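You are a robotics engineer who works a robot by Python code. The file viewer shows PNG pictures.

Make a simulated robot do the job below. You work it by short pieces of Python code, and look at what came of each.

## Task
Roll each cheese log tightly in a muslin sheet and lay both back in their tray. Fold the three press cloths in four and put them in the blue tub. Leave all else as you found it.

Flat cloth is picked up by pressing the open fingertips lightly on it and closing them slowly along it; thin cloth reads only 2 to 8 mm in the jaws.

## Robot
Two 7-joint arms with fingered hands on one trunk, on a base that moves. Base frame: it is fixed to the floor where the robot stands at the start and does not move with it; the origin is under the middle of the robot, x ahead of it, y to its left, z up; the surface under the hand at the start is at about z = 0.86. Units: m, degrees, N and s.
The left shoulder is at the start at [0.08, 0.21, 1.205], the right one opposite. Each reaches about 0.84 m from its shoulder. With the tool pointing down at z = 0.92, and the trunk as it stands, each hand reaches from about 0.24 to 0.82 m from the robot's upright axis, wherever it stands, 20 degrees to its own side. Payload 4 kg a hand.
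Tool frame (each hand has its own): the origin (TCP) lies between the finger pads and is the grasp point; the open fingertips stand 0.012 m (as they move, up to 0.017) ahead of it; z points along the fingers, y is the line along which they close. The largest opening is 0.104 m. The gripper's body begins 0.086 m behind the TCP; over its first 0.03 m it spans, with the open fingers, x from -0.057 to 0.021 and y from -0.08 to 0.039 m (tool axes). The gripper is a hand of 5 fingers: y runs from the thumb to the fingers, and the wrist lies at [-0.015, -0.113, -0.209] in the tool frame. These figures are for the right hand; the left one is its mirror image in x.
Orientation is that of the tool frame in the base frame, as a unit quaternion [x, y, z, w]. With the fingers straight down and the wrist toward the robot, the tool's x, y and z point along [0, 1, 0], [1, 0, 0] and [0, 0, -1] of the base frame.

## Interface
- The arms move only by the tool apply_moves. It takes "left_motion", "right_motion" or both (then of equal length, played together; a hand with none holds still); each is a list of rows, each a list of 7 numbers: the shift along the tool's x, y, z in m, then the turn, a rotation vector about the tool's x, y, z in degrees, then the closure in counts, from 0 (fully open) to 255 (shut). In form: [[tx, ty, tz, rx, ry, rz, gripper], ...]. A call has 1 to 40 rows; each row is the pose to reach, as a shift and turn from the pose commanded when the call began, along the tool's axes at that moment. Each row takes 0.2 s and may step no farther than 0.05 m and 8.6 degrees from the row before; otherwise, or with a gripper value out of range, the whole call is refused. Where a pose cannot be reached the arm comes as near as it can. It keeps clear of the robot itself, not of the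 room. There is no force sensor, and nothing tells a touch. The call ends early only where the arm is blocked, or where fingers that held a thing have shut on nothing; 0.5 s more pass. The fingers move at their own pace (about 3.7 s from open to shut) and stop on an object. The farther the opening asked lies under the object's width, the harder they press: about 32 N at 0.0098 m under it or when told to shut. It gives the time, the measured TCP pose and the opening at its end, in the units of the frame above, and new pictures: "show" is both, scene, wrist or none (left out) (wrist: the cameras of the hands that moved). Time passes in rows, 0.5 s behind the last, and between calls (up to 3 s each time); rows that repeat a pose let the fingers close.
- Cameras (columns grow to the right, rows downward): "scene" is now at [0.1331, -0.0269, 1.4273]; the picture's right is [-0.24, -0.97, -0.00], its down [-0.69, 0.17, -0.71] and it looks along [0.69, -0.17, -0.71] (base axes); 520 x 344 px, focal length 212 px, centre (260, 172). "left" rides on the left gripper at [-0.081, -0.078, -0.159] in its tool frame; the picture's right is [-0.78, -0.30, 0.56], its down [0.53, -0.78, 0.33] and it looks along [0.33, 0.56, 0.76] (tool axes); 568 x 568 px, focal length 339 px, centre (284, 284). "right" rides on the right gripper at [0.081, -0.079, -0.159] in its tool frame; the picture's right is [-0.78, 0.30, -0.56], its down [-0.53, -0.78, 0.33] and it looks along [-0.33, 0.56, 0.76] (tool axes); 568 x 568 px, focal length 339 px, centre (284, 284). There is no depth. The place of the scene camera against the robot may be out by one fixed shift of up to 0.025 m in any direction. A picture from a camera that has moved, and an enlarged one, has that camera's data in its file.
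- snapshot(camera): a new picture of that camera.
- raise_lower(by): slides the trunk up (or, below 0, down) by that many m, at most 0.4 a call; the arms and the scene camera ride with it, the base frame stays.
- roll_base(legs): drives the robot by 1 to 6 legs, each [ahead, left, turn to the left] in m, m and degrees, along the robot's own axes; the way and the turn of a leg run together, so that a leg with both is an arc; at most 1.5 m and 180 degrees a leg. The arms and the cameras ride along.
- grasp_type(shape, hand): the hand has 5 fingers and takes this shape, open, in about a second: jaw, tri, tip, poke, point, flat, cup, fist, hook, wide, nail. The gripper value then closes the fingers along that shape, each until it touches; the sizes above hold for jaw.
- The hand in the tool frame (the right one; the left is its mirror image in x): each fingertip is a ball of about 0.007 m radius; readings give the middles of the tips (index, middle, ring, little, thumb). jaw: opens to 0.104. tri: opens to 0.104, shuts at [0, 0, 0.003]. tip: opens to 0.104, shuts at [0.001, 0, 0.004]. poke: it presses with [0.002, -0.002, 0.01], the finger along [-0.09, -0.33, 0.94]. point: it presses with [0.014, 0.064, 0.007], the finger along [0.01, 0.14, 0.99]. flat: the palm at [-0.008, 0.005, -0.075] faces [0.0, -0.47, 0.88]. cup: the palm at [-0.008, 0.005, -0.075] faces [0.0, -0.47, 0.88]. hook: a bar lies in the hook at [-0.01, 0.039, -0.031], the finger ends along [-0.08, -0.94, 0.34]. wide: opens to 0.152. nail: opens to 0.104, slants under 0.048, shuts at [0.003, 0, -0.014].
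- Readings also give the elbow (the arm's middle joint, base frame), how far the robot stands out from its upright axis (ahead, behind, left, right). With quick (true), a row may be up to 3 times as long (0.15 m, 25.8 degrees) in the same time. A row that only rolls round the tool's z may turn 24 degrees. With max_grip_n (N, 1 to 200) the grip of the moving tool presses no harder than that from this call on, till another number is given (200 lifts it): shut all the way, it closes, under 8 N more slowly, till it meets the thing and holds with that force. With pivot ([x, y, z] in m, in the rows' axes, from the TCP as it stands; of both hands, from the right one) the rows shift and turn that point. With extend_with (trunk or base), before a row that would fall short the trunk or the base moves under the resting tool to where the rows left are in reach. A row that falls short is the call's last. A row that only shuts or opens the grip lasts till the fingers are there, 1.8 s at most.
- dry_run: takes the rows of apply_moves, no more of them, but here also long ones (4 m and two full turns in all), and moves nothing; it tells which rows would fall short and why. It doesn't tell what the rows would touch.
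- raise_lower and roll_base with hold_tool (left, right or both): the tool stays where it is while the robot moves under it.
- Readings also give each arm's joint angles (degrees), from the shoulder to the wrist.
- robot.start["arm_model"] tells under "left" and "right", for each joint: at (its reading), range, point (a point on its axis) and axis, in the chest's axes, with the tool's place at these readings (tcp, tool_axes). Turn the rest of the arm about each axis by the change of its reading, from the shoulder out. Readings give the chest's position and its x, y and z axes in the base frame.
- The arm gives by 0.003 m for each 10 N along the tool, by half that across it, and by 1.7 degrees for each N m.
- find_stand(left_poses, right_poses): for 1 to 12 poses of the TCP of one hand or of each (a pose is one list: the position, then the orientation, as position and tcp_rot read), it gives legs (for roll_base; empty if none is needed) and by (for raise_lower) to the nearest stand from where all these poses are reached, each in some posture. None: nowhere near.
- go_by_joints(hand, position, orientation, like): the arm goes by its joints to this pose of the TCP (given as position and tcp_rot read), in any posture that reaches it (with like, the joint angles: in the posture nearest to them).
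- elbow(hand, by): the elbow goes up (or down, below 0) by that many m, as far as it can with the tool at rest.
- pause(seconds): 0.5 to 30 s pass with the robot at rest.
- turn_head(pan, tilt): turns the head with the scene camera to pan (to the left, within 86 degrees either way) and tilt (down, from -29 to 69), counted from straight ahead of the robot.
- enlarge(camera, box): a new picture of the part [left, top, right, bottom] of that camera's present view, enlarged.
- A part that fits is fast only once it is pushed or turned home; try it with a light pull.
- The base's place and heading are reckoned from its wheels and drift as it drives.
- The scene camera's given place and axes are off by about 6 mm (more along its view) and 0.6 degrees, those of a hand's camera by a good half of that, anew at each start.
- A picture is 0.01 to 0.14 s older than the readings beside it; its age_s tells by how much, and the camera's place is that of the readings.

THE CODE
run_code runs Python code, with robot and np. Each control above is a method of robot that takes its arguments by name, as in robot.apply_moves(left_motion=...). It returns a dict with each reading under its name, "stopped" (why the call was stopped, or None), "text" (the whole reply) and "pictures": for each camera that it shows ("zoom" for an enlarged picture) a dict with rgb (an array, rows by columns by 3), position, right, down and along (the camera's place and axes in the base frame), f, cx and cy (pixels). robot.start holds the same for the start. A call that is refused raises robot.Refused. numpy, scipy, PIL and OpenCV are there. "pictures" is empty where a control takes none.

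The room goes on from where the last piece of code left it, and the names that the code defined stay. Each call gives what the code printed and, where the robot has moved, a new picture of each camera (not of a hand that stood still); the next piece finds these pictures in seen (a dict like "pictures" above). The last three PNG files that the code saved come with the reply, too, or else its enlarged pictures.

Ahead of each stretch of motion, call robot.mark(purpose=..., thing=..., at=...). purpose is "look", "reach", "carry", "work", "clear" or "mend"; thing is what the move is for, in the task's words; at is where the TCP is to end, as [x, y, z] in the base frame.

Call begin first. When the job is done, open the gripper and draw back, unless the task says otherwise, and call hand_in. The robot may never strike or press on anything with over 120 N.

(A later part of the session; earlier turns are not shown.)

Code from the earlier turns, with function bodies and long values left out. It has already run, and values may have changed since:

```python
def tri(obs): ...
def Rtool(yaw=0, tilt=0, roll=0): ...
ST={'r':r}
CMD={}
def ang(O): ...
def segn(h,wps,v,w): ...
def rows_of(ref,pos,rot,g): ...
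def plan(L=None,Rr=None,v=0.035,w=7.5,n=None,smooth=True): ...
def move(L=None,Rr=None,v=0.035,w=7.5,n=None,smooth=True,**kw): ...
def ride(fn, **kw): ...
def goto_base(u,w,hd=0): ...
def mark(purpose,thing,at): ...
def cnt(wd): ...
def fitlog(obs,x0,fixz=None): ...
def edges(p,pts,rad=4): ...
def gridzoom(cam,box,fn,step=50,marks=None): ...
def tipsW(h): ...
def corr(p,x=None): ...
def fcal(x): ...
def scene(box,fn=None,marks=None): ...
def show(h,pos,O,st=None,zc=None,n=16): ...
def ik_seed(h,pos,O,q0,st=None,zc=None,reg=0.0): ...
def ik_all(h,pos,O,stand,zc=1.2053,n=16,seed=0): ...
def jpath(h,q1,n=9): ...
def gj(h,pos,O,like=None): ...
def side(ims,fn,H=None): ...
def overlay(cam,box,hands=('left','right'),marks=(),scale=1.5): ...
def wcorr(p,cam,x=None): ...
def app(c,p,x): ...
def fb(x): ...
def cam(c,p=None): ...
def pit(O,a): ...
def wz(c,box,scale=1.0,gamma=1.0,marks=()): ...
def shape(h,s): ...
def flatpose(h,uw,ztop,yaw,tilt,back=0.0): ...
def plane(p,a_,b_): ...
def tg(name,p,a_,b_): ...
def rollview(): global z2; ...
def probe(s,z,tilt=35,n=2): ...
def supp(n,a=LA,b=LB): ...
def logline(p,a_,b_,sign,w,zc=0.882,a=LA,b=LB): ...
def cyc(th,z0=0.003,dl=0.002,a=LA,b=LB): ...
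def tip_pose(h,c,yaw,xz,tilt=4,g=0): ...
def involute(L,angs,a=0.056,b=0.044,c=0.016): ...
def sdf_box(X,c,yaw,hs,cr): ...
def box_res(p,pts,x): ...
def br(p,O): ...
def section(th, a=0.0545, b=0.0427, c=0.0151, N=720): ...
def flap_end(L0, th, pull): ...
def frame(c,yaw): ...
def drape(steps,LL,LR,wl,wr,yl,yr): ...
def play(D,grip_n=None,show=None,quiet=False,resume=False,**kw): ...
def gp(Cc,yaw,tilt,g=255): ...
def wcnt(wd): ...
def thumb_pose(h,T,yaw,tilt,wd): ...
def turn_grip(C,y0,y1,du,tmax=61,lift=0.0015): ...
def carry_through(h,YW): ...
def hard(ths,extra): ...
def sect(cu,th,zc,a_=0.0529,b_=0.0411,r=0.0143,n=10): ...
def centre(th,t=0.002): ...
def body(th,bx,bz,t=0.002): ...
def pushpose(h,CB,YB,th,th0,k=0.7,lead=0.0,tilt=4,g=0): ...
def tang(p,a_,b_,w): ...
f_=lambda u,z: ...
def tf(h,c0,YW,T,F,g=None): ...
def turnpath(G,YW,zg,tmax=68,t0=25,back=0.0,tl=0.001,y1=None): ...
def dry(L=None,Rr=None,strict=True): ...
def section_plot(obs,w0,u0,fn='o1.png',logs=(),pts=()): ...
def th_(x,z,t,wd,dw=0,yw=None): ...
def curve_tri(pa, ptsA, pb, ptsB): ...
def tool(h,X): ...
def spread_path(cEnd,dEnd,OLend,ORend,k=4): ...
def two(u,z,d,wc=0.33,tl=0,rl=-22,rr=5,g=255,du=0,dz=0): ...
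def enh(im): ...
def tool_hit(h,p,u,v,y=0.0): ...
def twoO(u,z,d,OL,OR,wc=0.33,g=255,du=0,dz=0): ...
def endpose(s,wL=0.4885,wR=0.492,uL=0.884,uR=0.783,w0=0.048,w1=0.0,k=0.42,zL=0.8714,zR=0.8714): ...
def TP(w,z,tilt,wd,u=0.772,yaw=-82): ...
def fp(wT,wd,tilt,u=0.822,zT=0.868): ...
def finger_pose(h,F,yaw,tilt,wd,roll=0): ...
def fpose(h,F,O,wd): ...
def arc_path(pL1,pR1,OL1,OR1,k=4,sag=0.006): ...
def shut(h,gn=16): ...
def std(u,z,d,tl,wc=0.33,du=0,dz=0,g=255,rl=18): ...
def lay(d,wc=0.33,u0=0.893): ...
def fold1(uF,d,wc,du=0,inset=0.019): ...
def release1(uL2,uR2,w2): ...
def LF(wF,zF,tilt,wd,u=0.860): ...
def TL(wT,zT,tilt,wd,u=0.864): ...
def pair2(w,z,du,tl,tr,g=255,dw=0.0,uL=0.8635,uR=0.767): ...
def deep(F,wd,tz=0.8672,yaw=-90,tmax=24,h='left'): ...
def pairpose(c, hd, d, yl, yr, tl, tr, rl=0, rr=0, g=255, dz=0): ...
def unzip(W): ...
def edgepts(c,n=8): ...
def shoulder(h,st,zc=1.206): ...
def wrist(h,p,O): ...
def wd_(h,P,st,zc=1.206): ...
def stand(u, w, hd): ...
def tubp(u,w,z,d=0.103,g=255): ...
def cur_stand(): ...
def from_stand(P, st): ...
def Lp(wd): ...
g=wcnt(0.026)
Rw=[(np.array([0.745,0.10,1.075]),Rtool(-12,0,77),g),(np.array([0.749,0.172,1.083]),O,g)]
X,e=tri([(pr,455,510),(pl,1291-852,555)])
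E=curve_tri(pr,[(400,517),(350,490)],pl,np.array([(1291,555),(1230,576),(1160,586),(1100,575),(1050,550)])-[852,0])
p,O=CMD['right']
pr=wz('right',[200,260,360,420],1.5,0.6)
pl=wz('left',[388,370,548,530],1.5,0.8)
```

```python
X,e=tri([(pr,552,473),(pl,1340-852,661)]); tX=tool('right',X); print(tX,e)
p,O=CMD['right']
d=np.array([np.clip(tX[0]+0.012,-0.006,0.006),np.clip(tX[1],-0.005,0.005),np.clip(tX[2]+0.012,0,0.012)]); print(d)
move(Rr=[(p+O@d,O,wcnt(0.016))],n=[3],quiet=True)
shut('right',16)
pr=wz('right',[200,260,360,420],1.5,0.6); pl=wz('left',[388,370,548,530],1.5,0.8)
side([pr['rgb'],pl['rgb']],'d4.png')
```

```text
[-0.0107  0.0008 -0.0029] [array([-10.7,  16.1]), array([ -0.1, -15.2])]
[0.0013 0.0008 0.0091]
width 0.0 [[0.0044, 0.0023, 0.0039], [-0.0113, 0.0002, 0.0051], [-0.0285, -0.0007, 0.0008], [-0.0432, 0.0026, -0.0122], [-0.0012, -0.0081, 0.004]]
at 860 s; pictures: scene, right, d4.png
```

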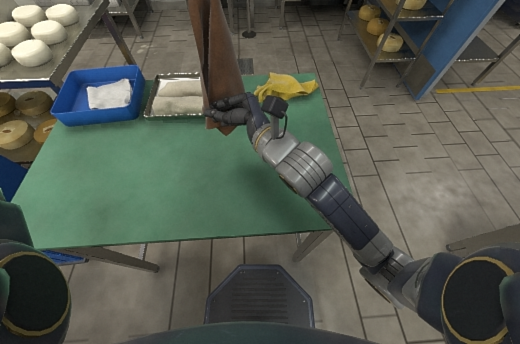

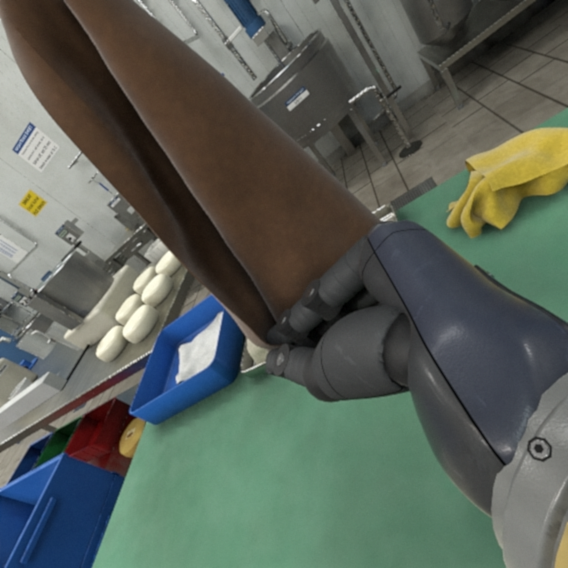

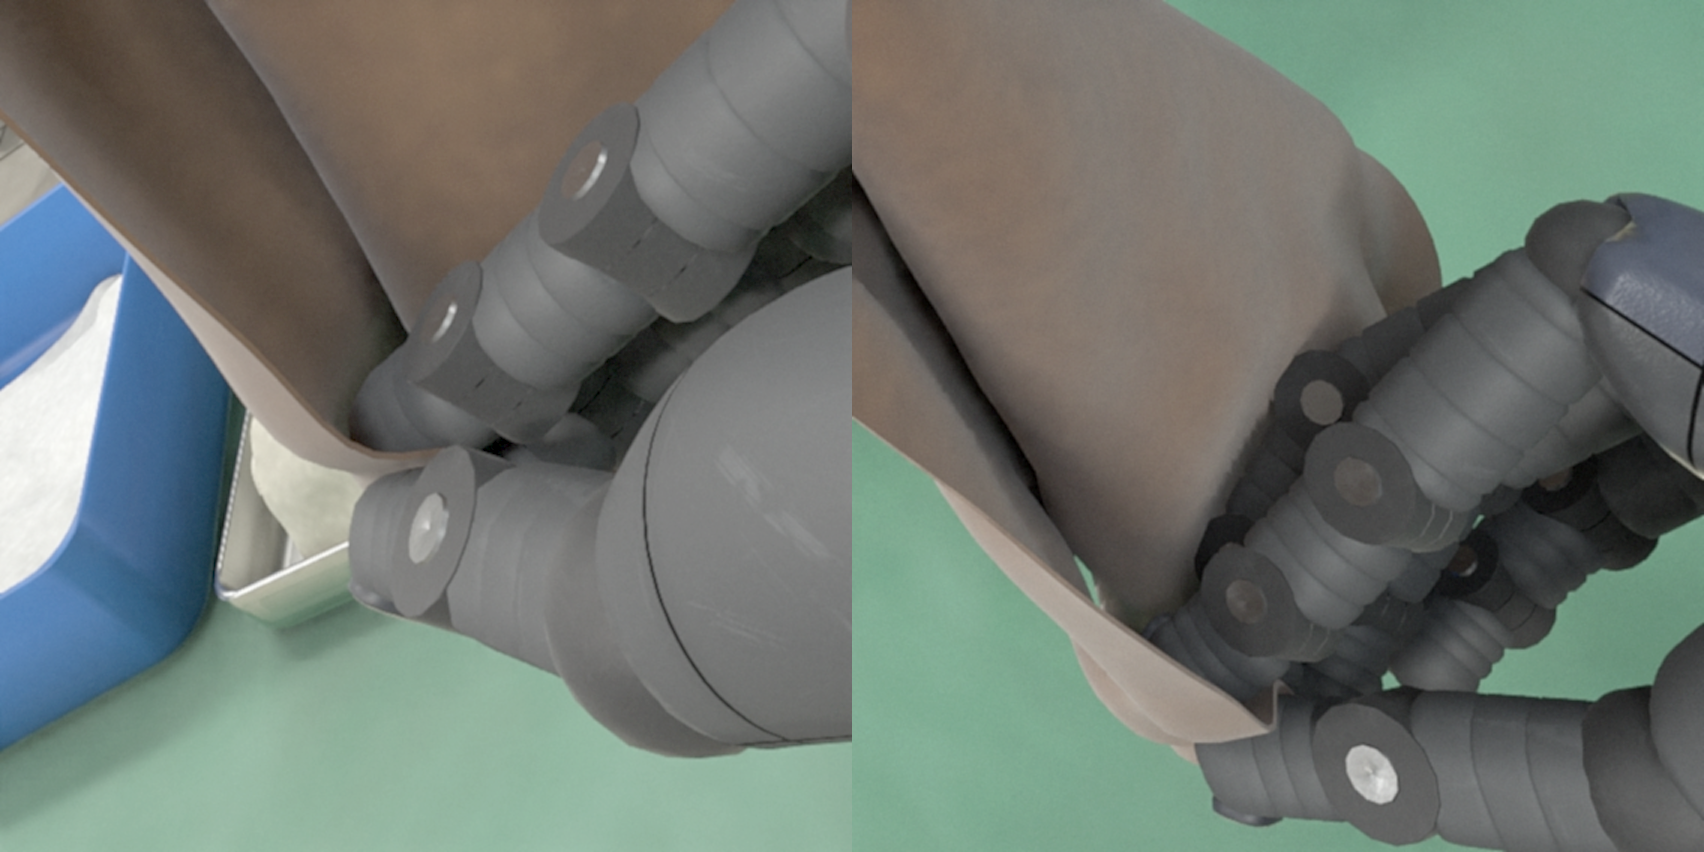

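```python
mark('work','brown press cloth: hang it from the right hand',[0.80,0.14,1.30])
Lw=[(np.array([0.805,0.27,1.275]),Rtool(-14,12,-10),255),(np.array([0.80,0.305,1.21]),Rtool(-12,8,-30),255)]
Rw=[(np.array([0.78,0.14,1.125]),Rtool(-10,2,58),255),(np.array([0.795,0.10,1.205]),Rtool(0,8,30),255)]
for a,b in zip(Lw,Rw): print(np.linalg.norm(a[0]-b[0]))
dry(Lw,Rw)
move(Lw,Rw,n=[5,5],resume=True)
```

```text
0.2000624902374255
0.20512191496766013
every row is in reach
t=863.3 stopped: None base [ 0.3186  0.1393 -3.4   ] chest z 1.206
  left [0.8    0.3058 1.2091] ytr [-11.9   7.8 -30.1] err mm [-0.   0.8 -0.9] w 0.0054 elbow [0.58 0.57 1.12] q [ 53  76 -34 105  82 -95  43]
  right [0.7942 0.1014 1.2047] ytr [ 0.  8. 30.] err mm [-0.8  1.4 -0.3] w 0.0000 elbow [ 0.64 -0.24  1.17] q [ 27  86 -48 109  61 -94  77]
at 863 s; pictures: scene, right, left
```

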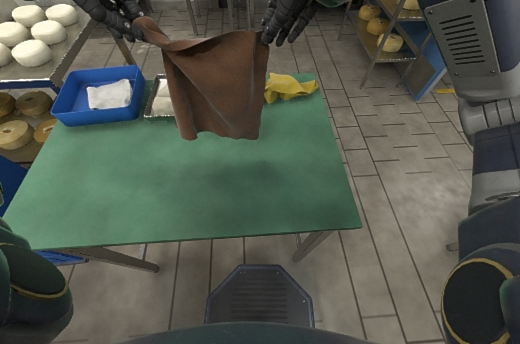

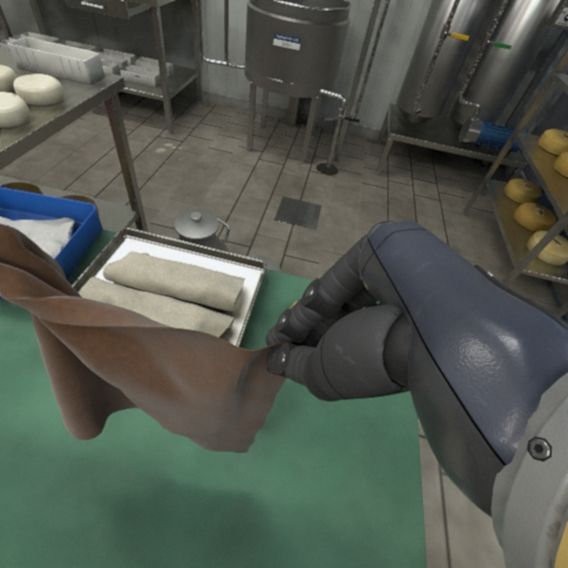

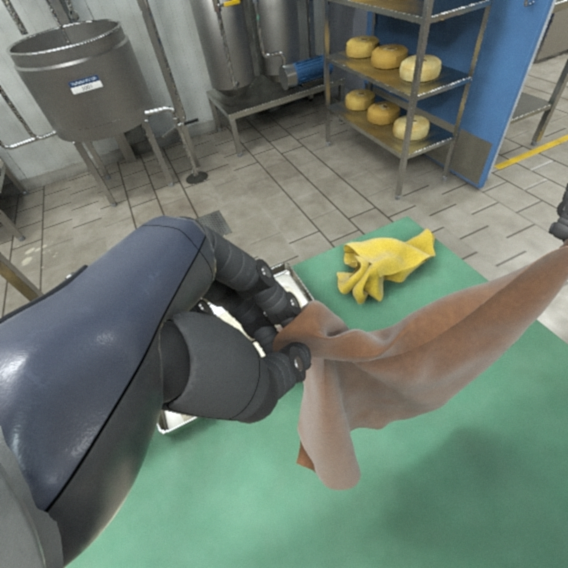

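```python
Lw=[(np.array([0.80,0.285,1.145]),Rtool(-10,4,-52),255),(np.array([0.80,0.225,1.115]),Rtool(-8,0,-72),255)]
Rw=[(np.array([0.80,0.115,1.265]),Rtool(4,10,24),255),(np.array([0.802,0.135,1.30]),Rtool(6,10,22),255)]
for a,b in zip(Lw,Rw): print(np.linalg.norm(a[0]-b[0]))
dry(Lw,Rw)
move(Lw,Rw,n=[4,4],resume=True,quiet=True)
mark('clear','brown press cloth: let the deep pinch go',[0.79,0.29,1.07])
O=Rtool(-8,0,-74); g=wcnt(0.03)
move([(np.array([0.80,0.222,1.113]),O,wcnt(0.024)),(np.array([0.795,0.265,1.10]),O,g),(np.array([0.79,0.29,1.06]),O,g)],n=[5,3,3])
```

```text
0.20808652046684806
0.2057401273451536
every row is in reach
t=871.7 stopped: None base [ 0.3186  0.1393 -3.4   ] chest z 1.205
  left [0.7891 0.2912 1.0592] ytr [ -8.3   0.2 -74.3] err mm [-0.9  1.2 -0.8] w 0.0275 elbow [0.47 0.45 0.93] q [ 60  27 -34 100  89 -85  24]
  right [0.8016 0.1352 1.2997] ytr [ 5.7  9.7 21.8] err mm [-0.4  0.2 -0.3] w 0.0000 elbow [ 0.66 -0.18  1.26] q [ 16 104 -44  90  67 -99  68]
at 872 s; pictures: scene, right, left
```

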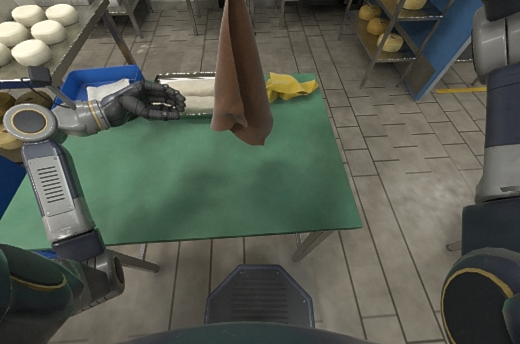

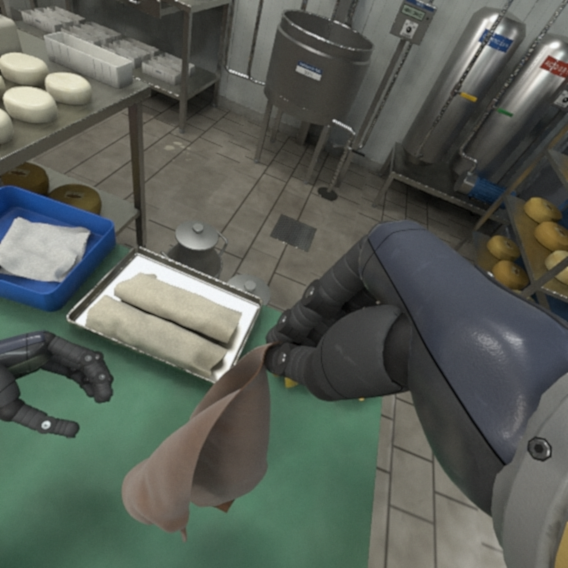

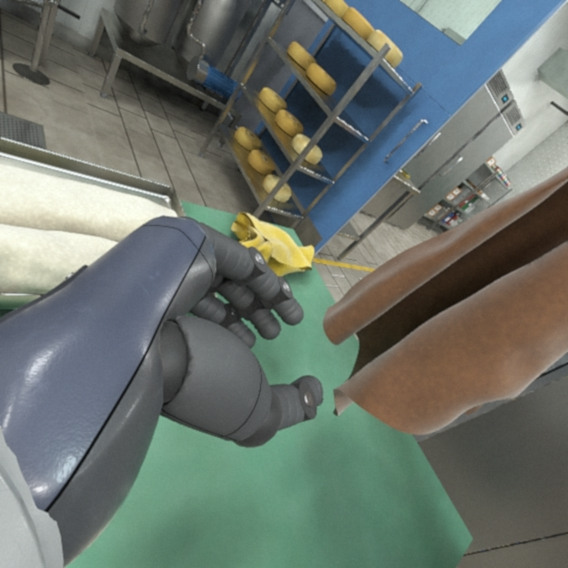

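```python
ps=scene([190,70,300,160]); pr=wz('right',[100,355,300,555],1.5,0.75); pl=wz('left',[300,220,568,488],1.5,0.7)
side([pr['rgb'],pl['rgb']],'d5.png'); im=(255*(ps['rgb']/255.)**0.7).astype(np.uint8); side([im],'d6.png')
```

```text
at 875 s; pictures: d5.png, d6.png
```

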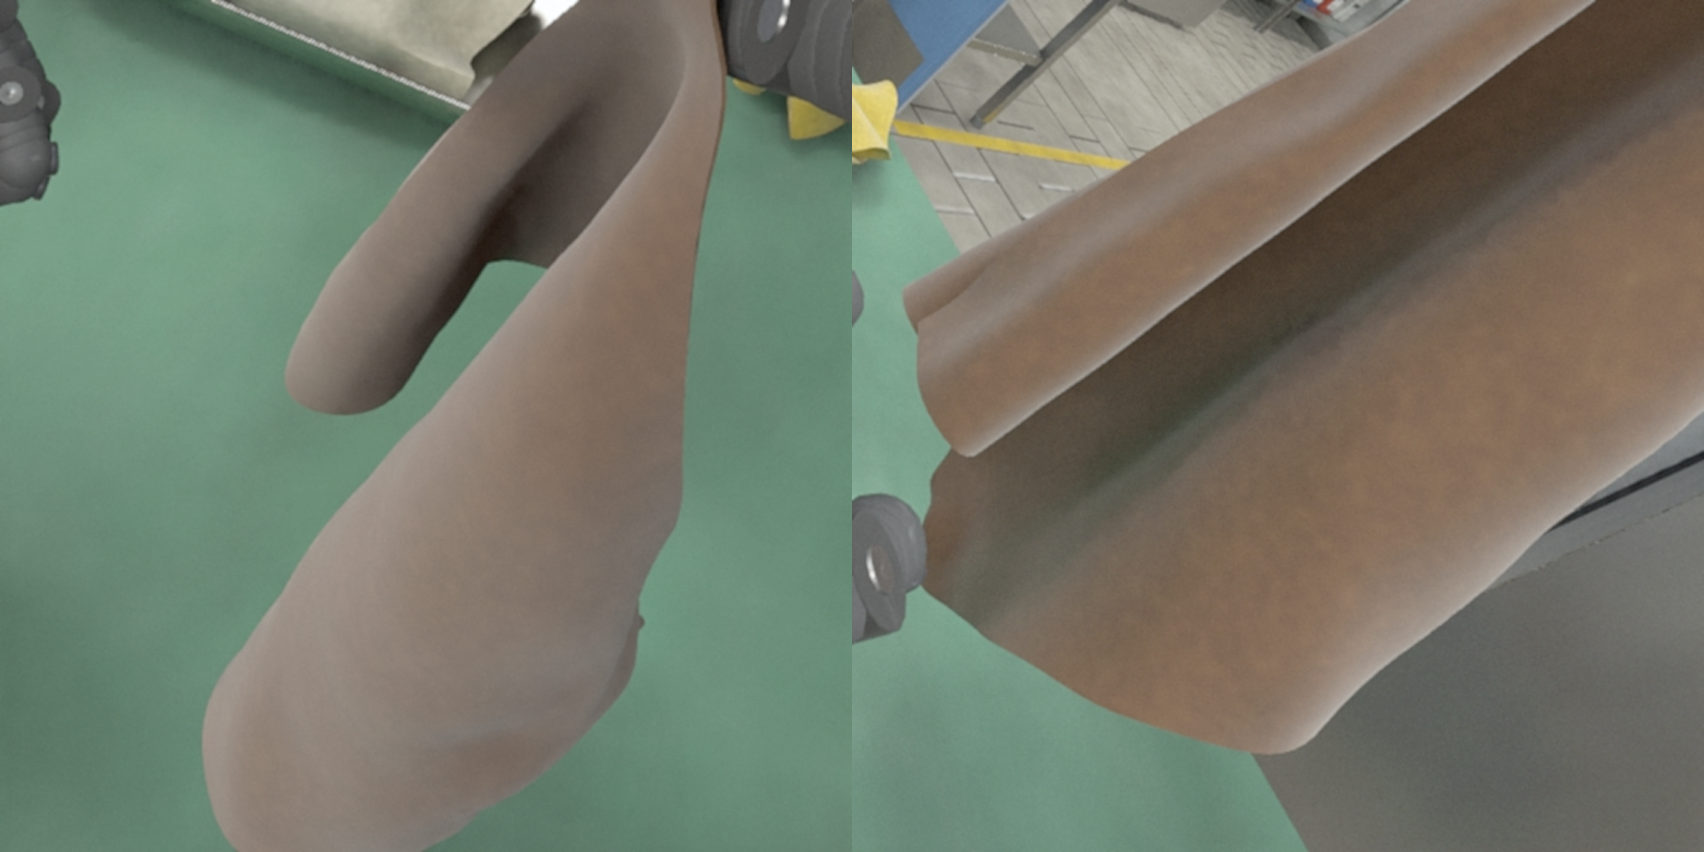

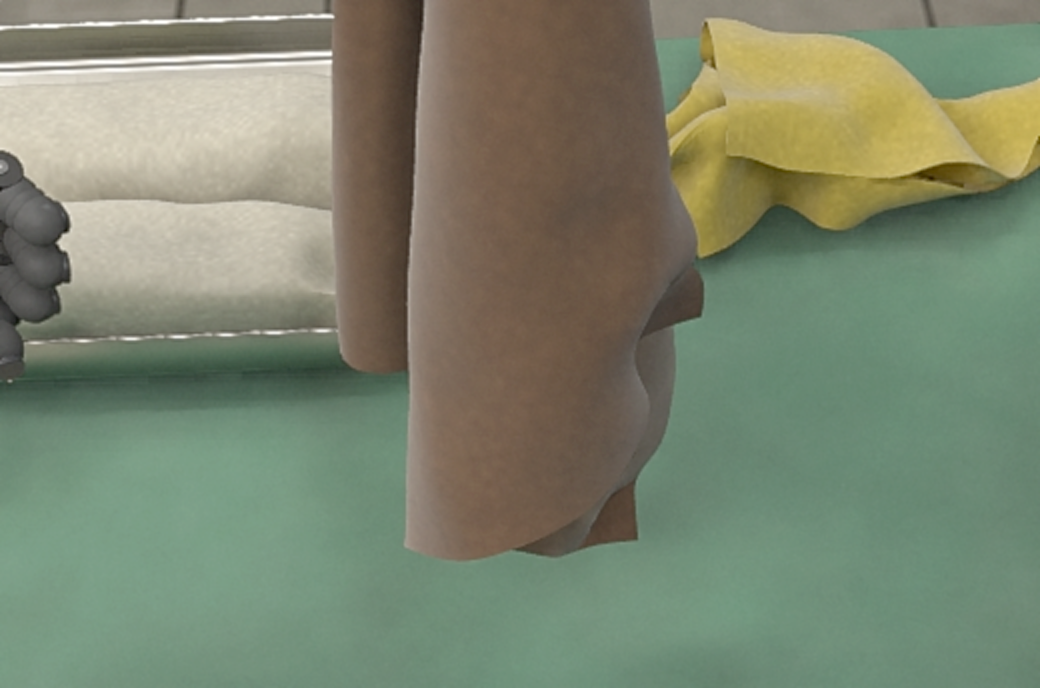

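```python
ps=scene([185,20,305,160]); pr=wz('right',[90,330,328,568],1.5,0.75); pl=wz('left',[280,180,568,468],1.5,0.7)
side([pr['rgb'],pl['rgb']],'d7.png'); im=(255*(ps['rgb']/255.)**0.7).astype(np.uint8); side([im],'d8.png')
```

```text
at 876 s; pictures: d7.png, d8.png
```

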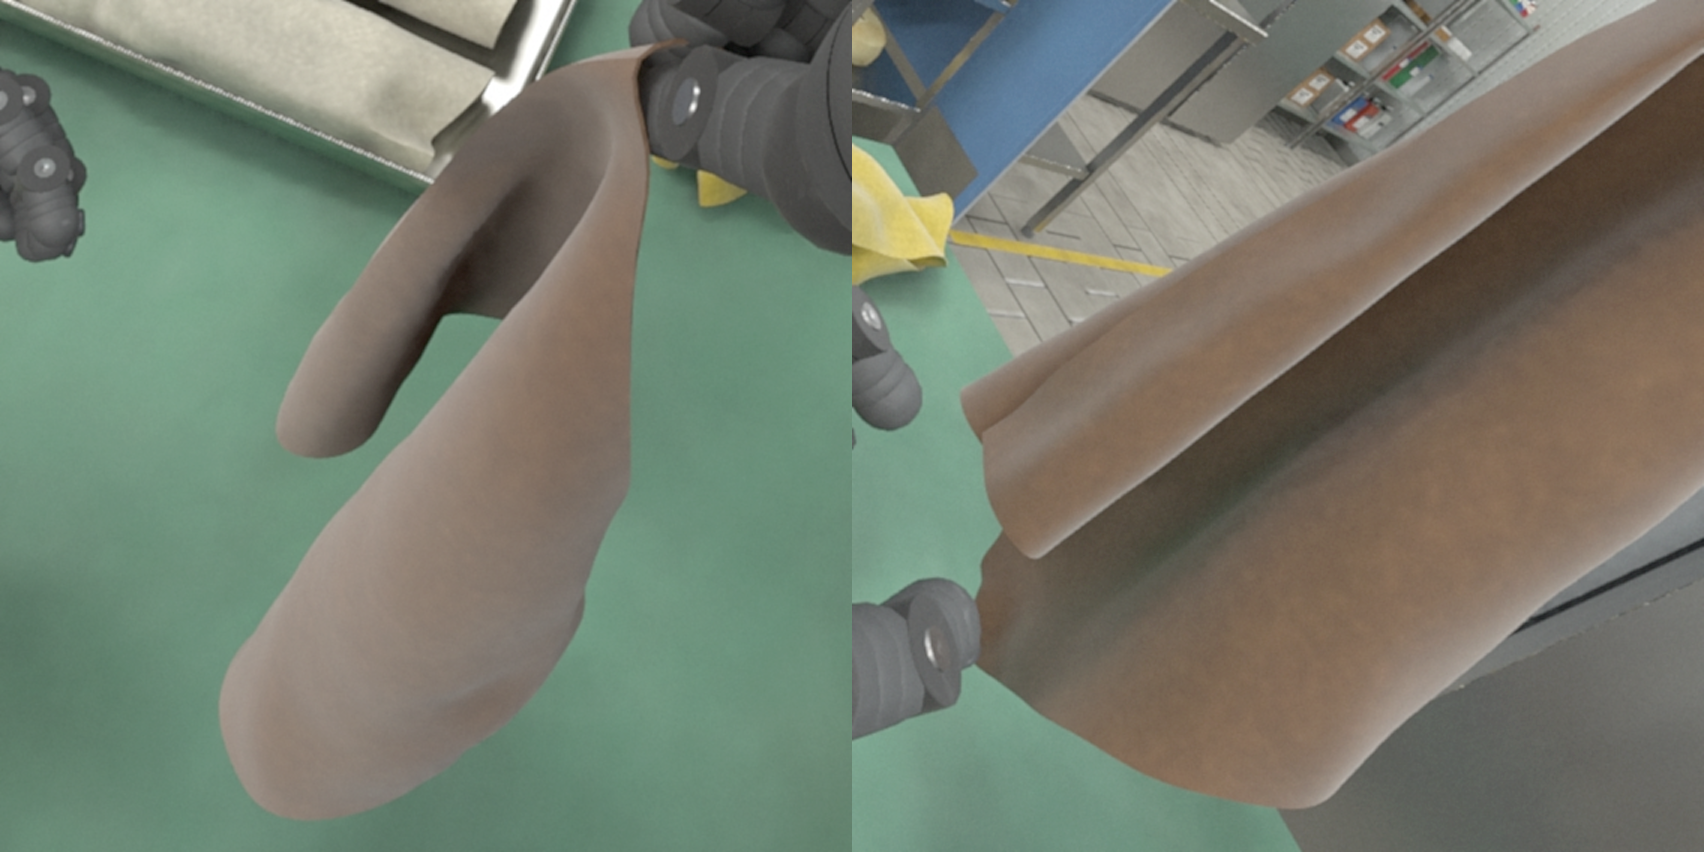

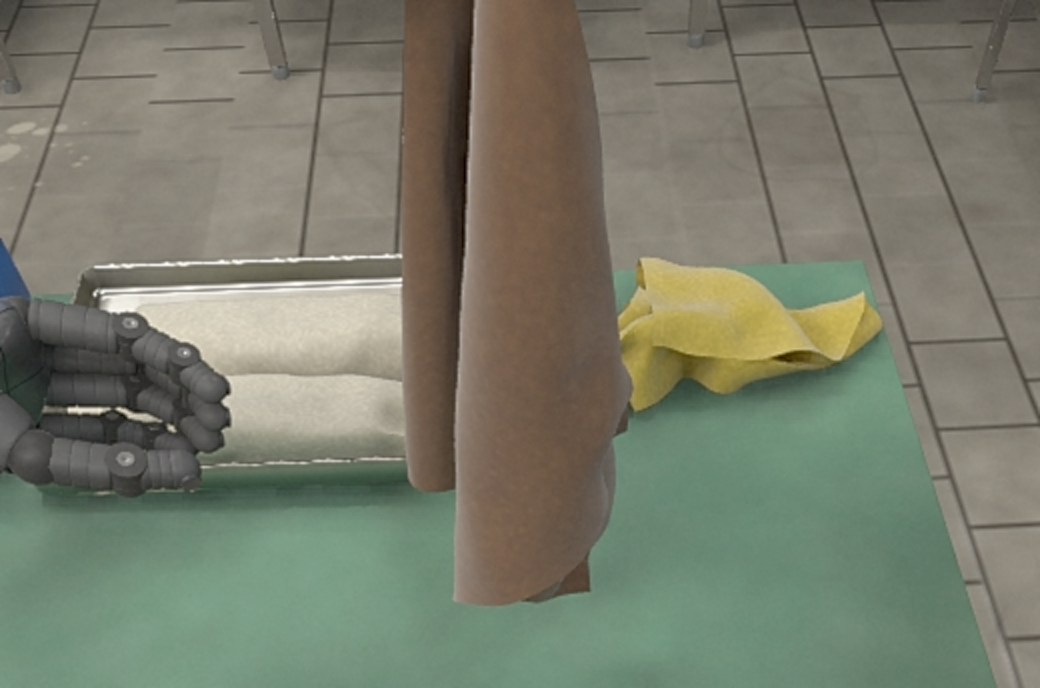

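```python
mark('work','brown press cloth: turn a free corner to the left hand',[0.80,0.135,1.30])
Rw=[(np.array([0.802,0.135,1.30]),Rtool(18,16,0),255),(np.array([0.802,0.135,1.30]),Rtool(30,20,-22),255)]
dry(None,Rw)
move(Rr=Rw,n=[3,3],resume=True)
```

```text
every row is in reach
t=878.5 stopped: None base [ 0.3186  0.1393 -3.4   ] chest z 1.204
  left [0.7895 0.2907 1.0598] ytr [ -8.1  -0.1 -74.2] err mm [-0.5  0.7 -0.2] w 0.0275 elbow [0.47 0.45 0.93] q [ 60  27 -34 100  89 -84  24]
  right [0.8009 0.1358 1.2994] ytr [ 29.8  20.  -22.3] err mm [-1.1  0.8 -0.6] w 0.0000 elbow [ 0.65 -0.17  1.3 ] q [ 14 111 -53  94  60 -96  30]
at 879 s; pictures: scene, right
```

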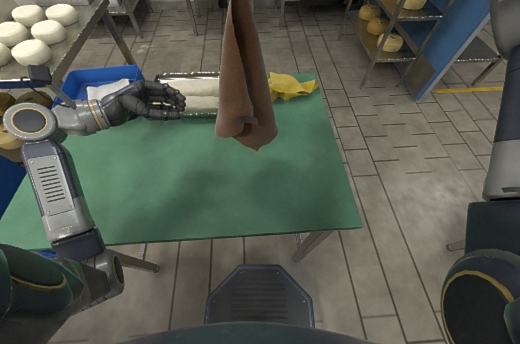

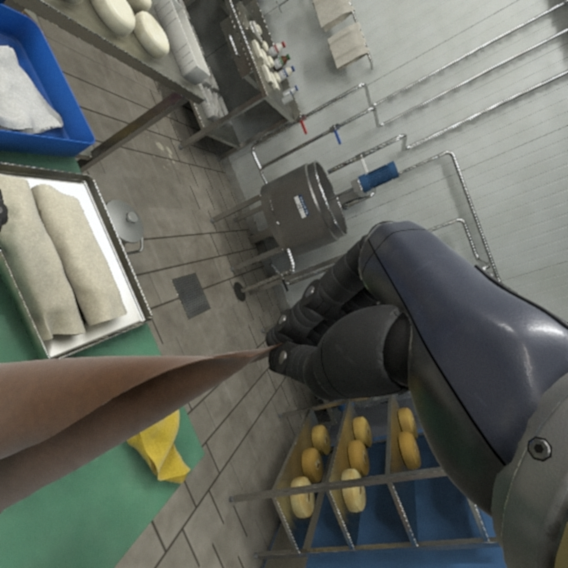

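```python
ps=scene([185,20,305,160]); pr=wz('right',[170,300,438,568],1.5,0.75); pl=wz('left',[280,180,568,468],1.5,0.7)
side([pr['rgb'],pl['rgb']],'d9.png'); im=(255*(ps['rgb']/255.)**0.7).astype(np.uint8); side([im],'e1.png')
```

```text
at 880 s; pictures: d9.png, e1.png
```

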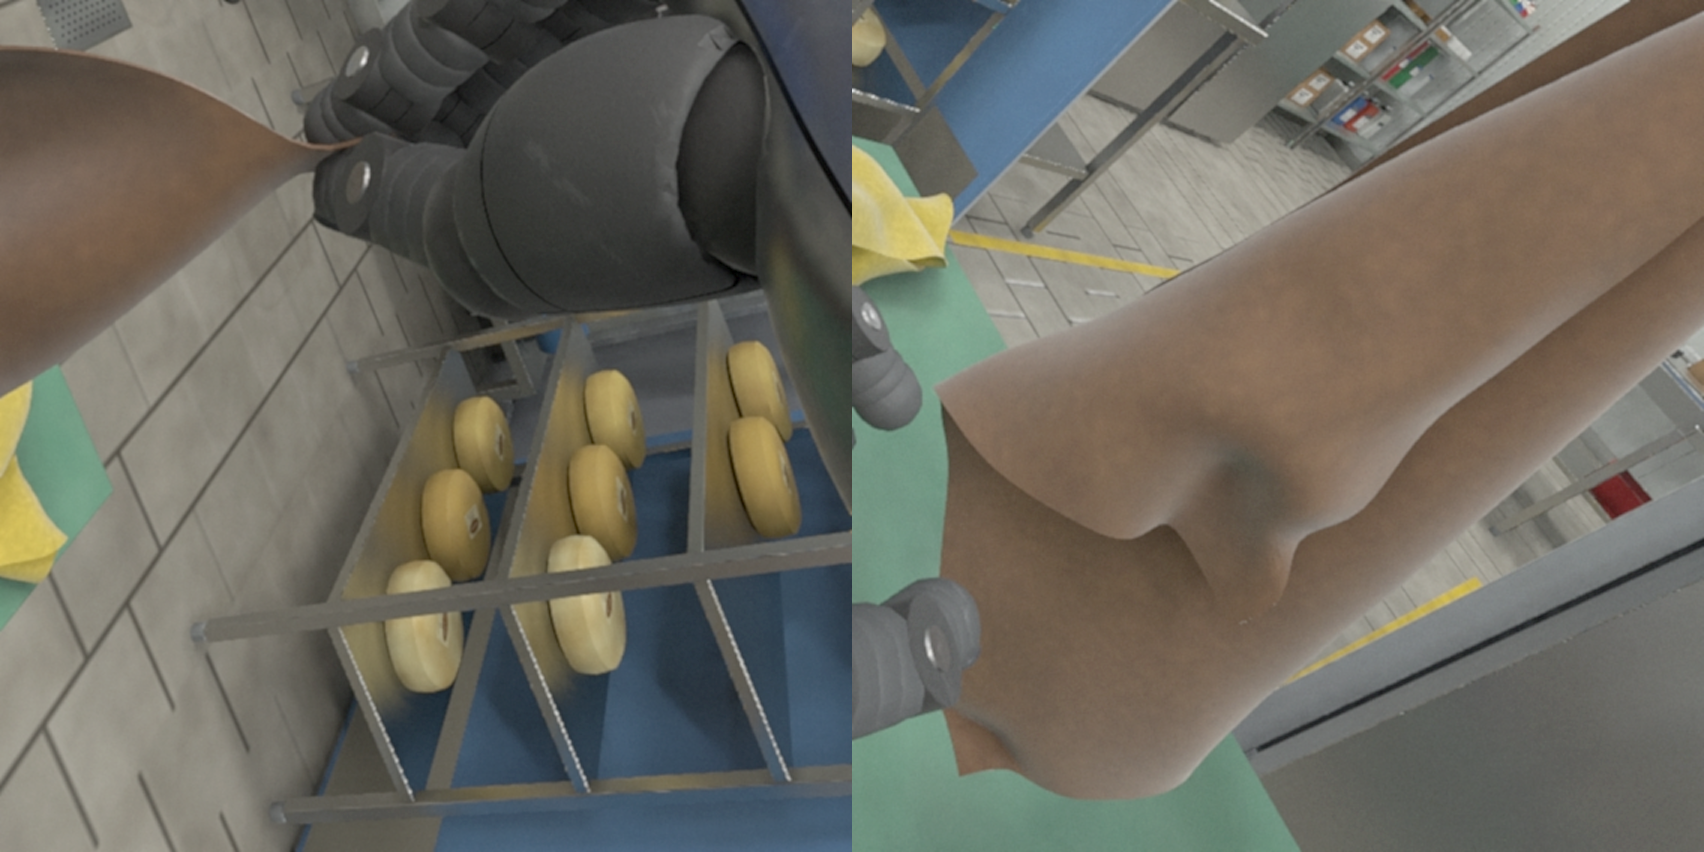

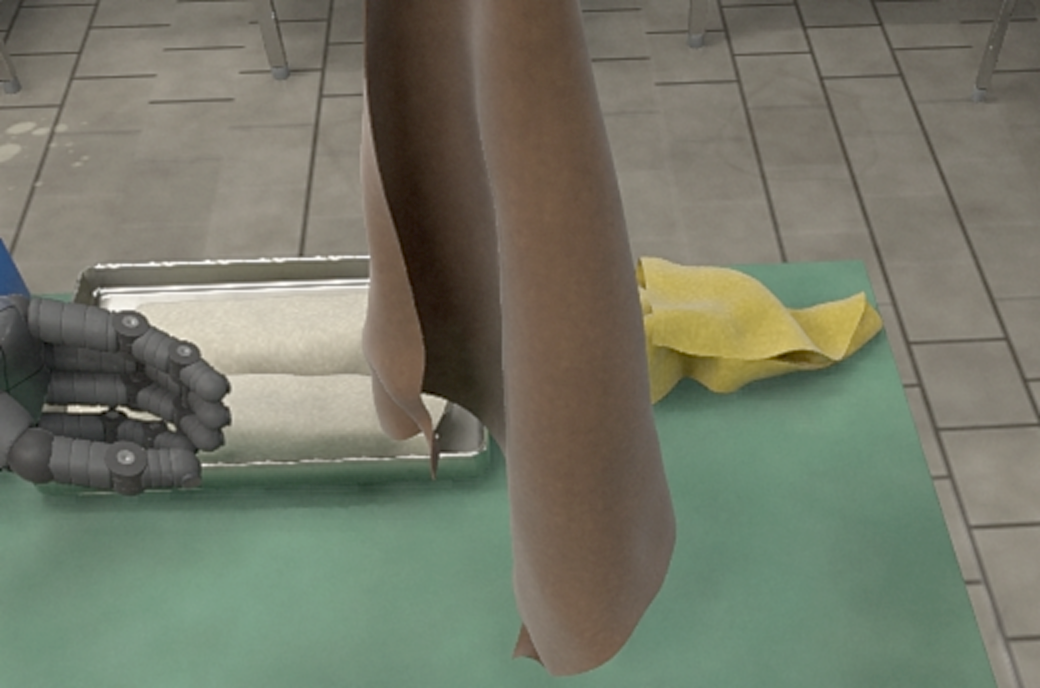

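```python
ps=scene([195,75,255,135]); pl=wz('left',[360,290,480,410],1.2,0.6)
im=(255*(ps['rgb']/255.)**0.7).astype(np.uint8); side([pl['rgb'],im],'e2.png',682)
for yaw in (-10,-25,-40):
    try: dry(None,[(np.array([0.83,0.14,1.30]),Rtool(10,20,-22),255),(np.array([0.85,0.14,1.30]),Rtool(yaw,20,-22),255)],strict=False)
    except Exception as e: print(e)
for yaw in (20,35,50): dry([(np.array([0.82,0.24,1.07]),Rtool(yaw/2,0,-76),170),(np.array([0.83,0.19,1.06]),Rtool(yaw,0,-78),170)],None,strict=False)
```

```text
right hand would fall short: row 2 (row 2: the arm would meet the robot's body; short by 0.005 m and 5.0 degrees; another posture of the arm reaches the last pose; with extend_with the robot looks for a place from which the rows are in reach)
right hand would fall short: row 2 (row 2: the arm would meet the robot's body; short by 0.013 m and 23.0 degrees; another posture of the arm reaches the last pose; with extend_with the robot looks for a place from which the rows are in reach)
right hand would fall short: row 2 (row 2: the arm would meet the robot's body; short by 0.015 m and 38.0 degrees; another posture of the arm reaches the last pose; with extend_with the robot looks for a place from which the rows are in reach)
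every row is in reach
every row is in reach
every row is in reach
at 884 s; pictures: scene, e2.png
```

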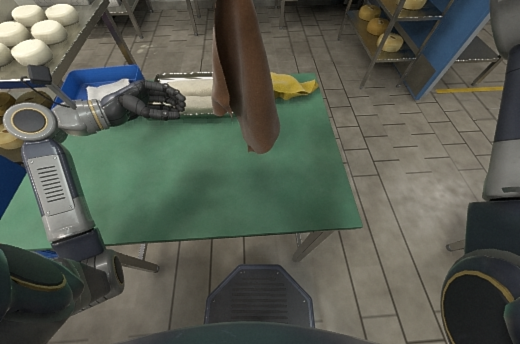

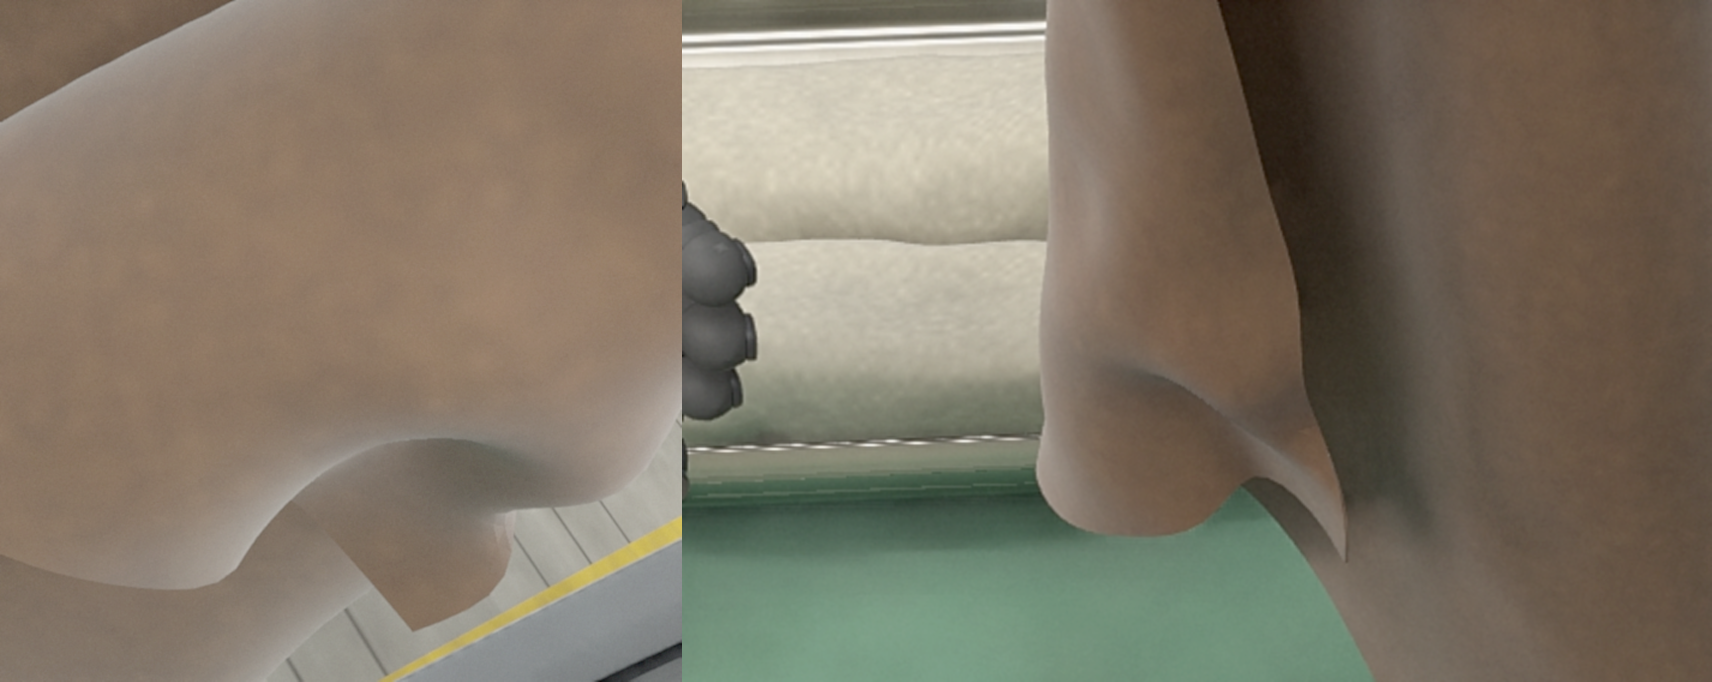

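```python
ps=scene([195,75,255,135]); pl=wz('left',[360,290,480,410],1.2,0.6)
im=(255*(ps['rgb']/255.)**0.7).astype(np.uint8); side([pl['rgb'],im],'e3.png',688)
for (yaw,tl,rl,z) in [(-10,30,-10,1.30),(-25,35,-10,1.30),(-10,20,-22,1.26),(-20,20,0,1.28),(0,20,-22,1.30)]:
    print(yaw,tl,rl,z,end=' '); dry(None,[(np.array([0.83,0.12,(1.30+z)/2]),Rtool(10,(20+tl)/2,(rl-22)/2),255),(np.array([0.86,0.10,z]),Rtool(yaw,tl,rl),255)],strict=False)
```

```text
-10 30 -10 1.3 every row is in reach
-25 35 -10 1.3 right hand would fall short: row 2 (row 2: the arm would meet the robot's body; short by 0.006 m and 6.0 degrees; another posture of the arm reaches the last pose; with extend_with the robot looks for a place from which the rows are in reach)
-10 20 -22 1.26 every row is in reach
-20 20 0 1.28 every row is in reach
0 20 -22 1.3 every row is in reach
at 885 s; pictures: scene, e3.png
```

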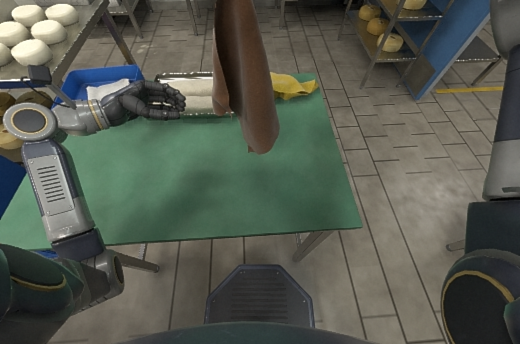

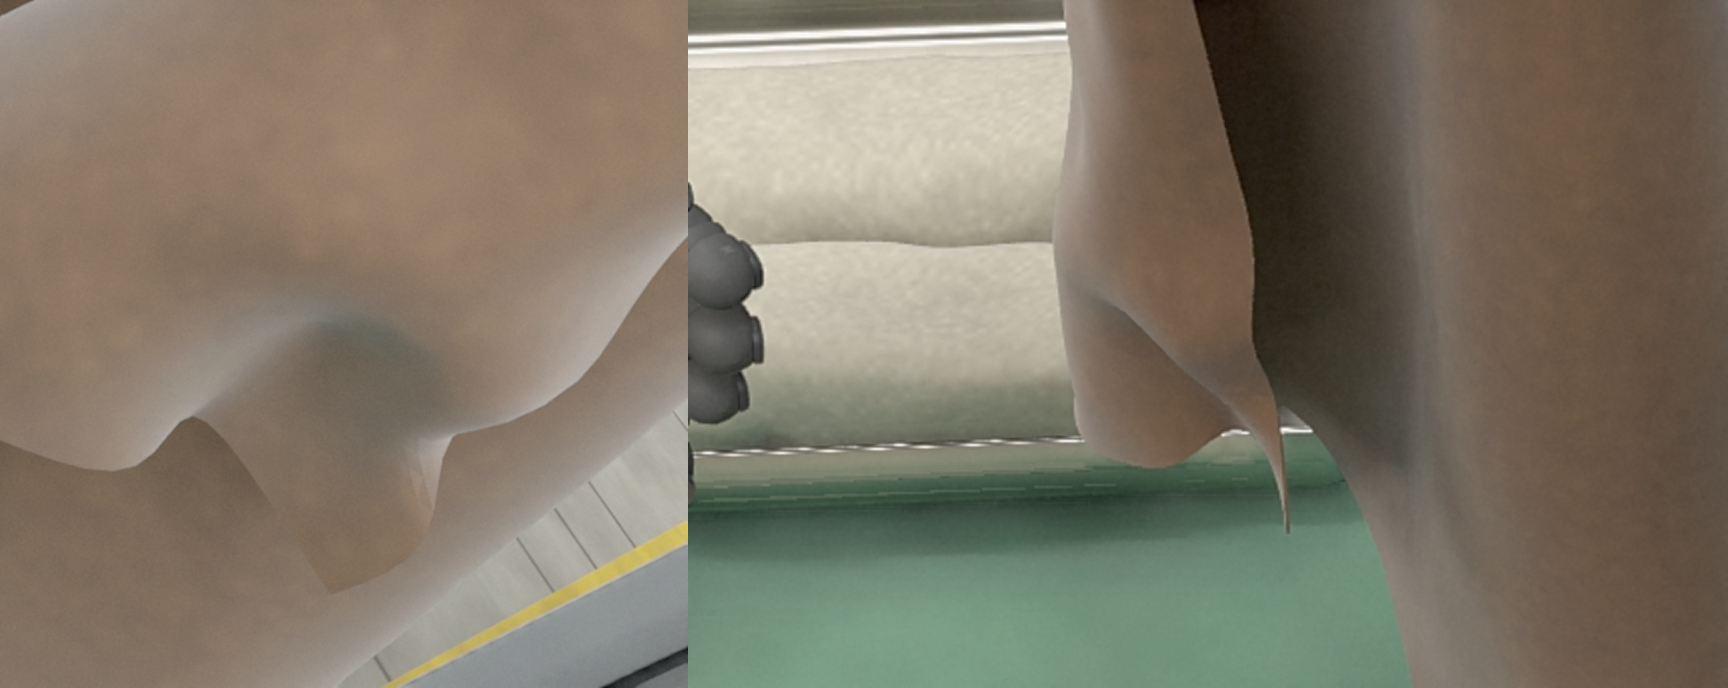

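```python
mark('reach','brown press cloth: second corner',[0.87,0.165,1.04])
g=wcnt(0.028)
Rw=[(np.array([0.83,0.122,1.295]),Rtool(10,22,-19),255),(np.array([0.855,0.11,1.29]),Rtool(-10,24,-16),255)]
Lw=[(np.array([0.795,0.265,1.055]),Rtool(16,0,-76),g),(np.array([0.812,0.228,1.05]),Rtool(38,0,-78),g)]
dry(Lw,Rw)
move(Lw,Rw,n=[7,7],resume=True)
```

```text
every row is in reach
t=887.8 stopped: None base [ 0.3186  0.1393 -3.4   ] chest z 1.205
  left [0.8116 0.2284 1.0503] ytr [ 38.6  -0.6 -78. ] err mm [-0.4  0.4  0.3] w 0.0267 elbow [0.34 0.28 0.92] q [ 56 -15 -52 129  19 -44  54]
  right [0.8542 0.1103 1.2896] ytr [-10.   24.2 -16.2] err mm [-0.8  0.3 -0.4] w 0.0000 elbow [ 0.66 -0.11  1.32] q [   0  113  -68   79   42 -112   55]
at 888 s; pictures: scene, right, left
```

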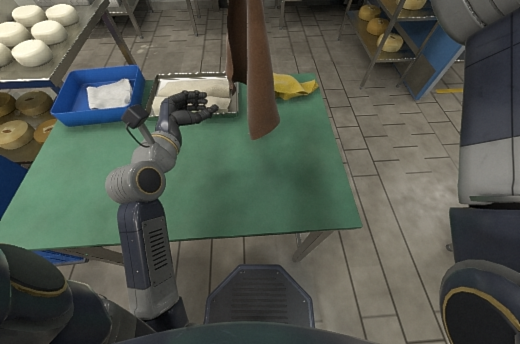

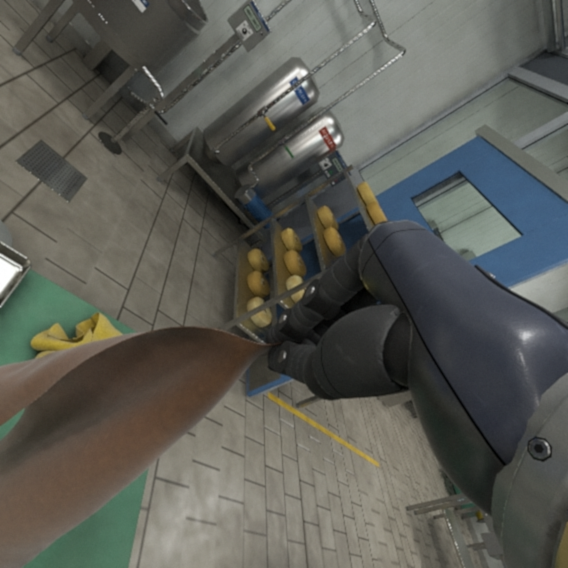

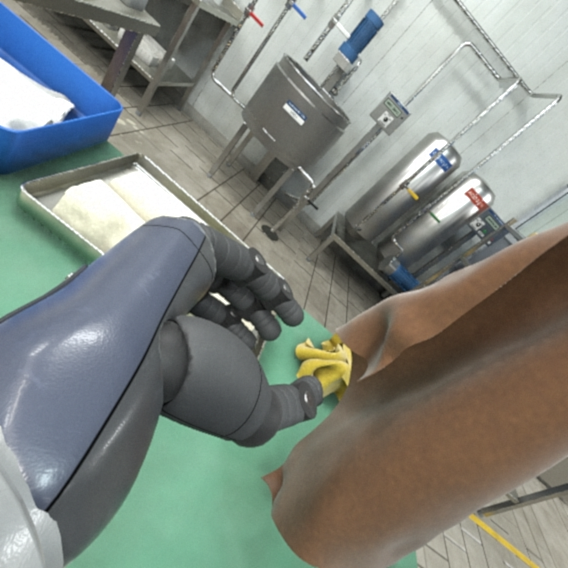

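```python
ps=scene([195,60,285,140]); pl=wz('left',[260,240,480,460],1.5,0.6)
im=(255*(ps['rgb']/255.)**0.7).astype(np.uint8); side([pl['rgb']],'e4.png'); side([im],'e5.png')
```

```text
at 889 s; pictures: e4.png, e5.png
```

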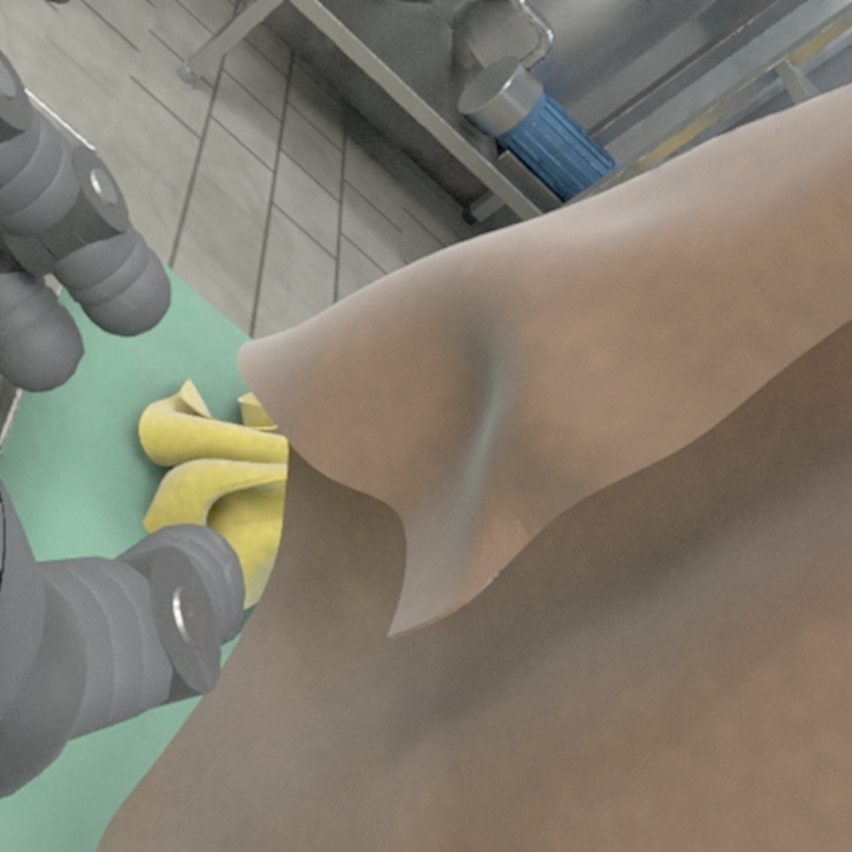

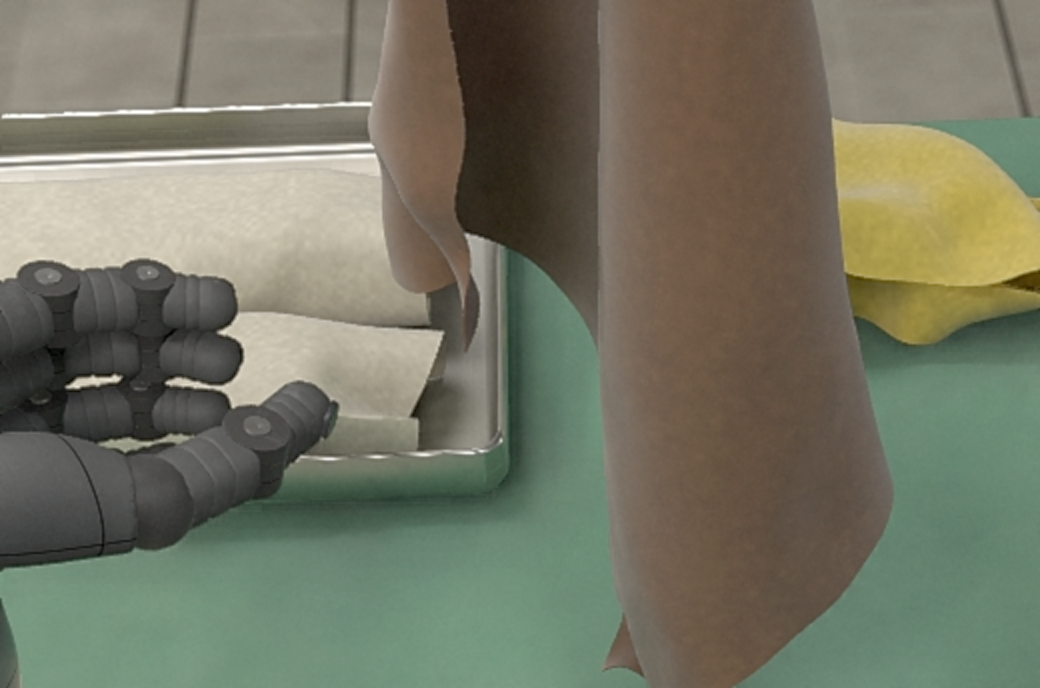

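```python
ST['r']=robot.pause(seconds=4)
ps=scene([205,70,265,130]); pl=wz('left',[300,290,440,430],1.2,0.6)
im=(255*(ps['rgb']/255.)**0.7).astype(np.uint8); side([pl['rgb']],'e6.png'); side([im],'e7.png')
```

```text
at 893 s; pictures: scene, e6.png, e7.png
```

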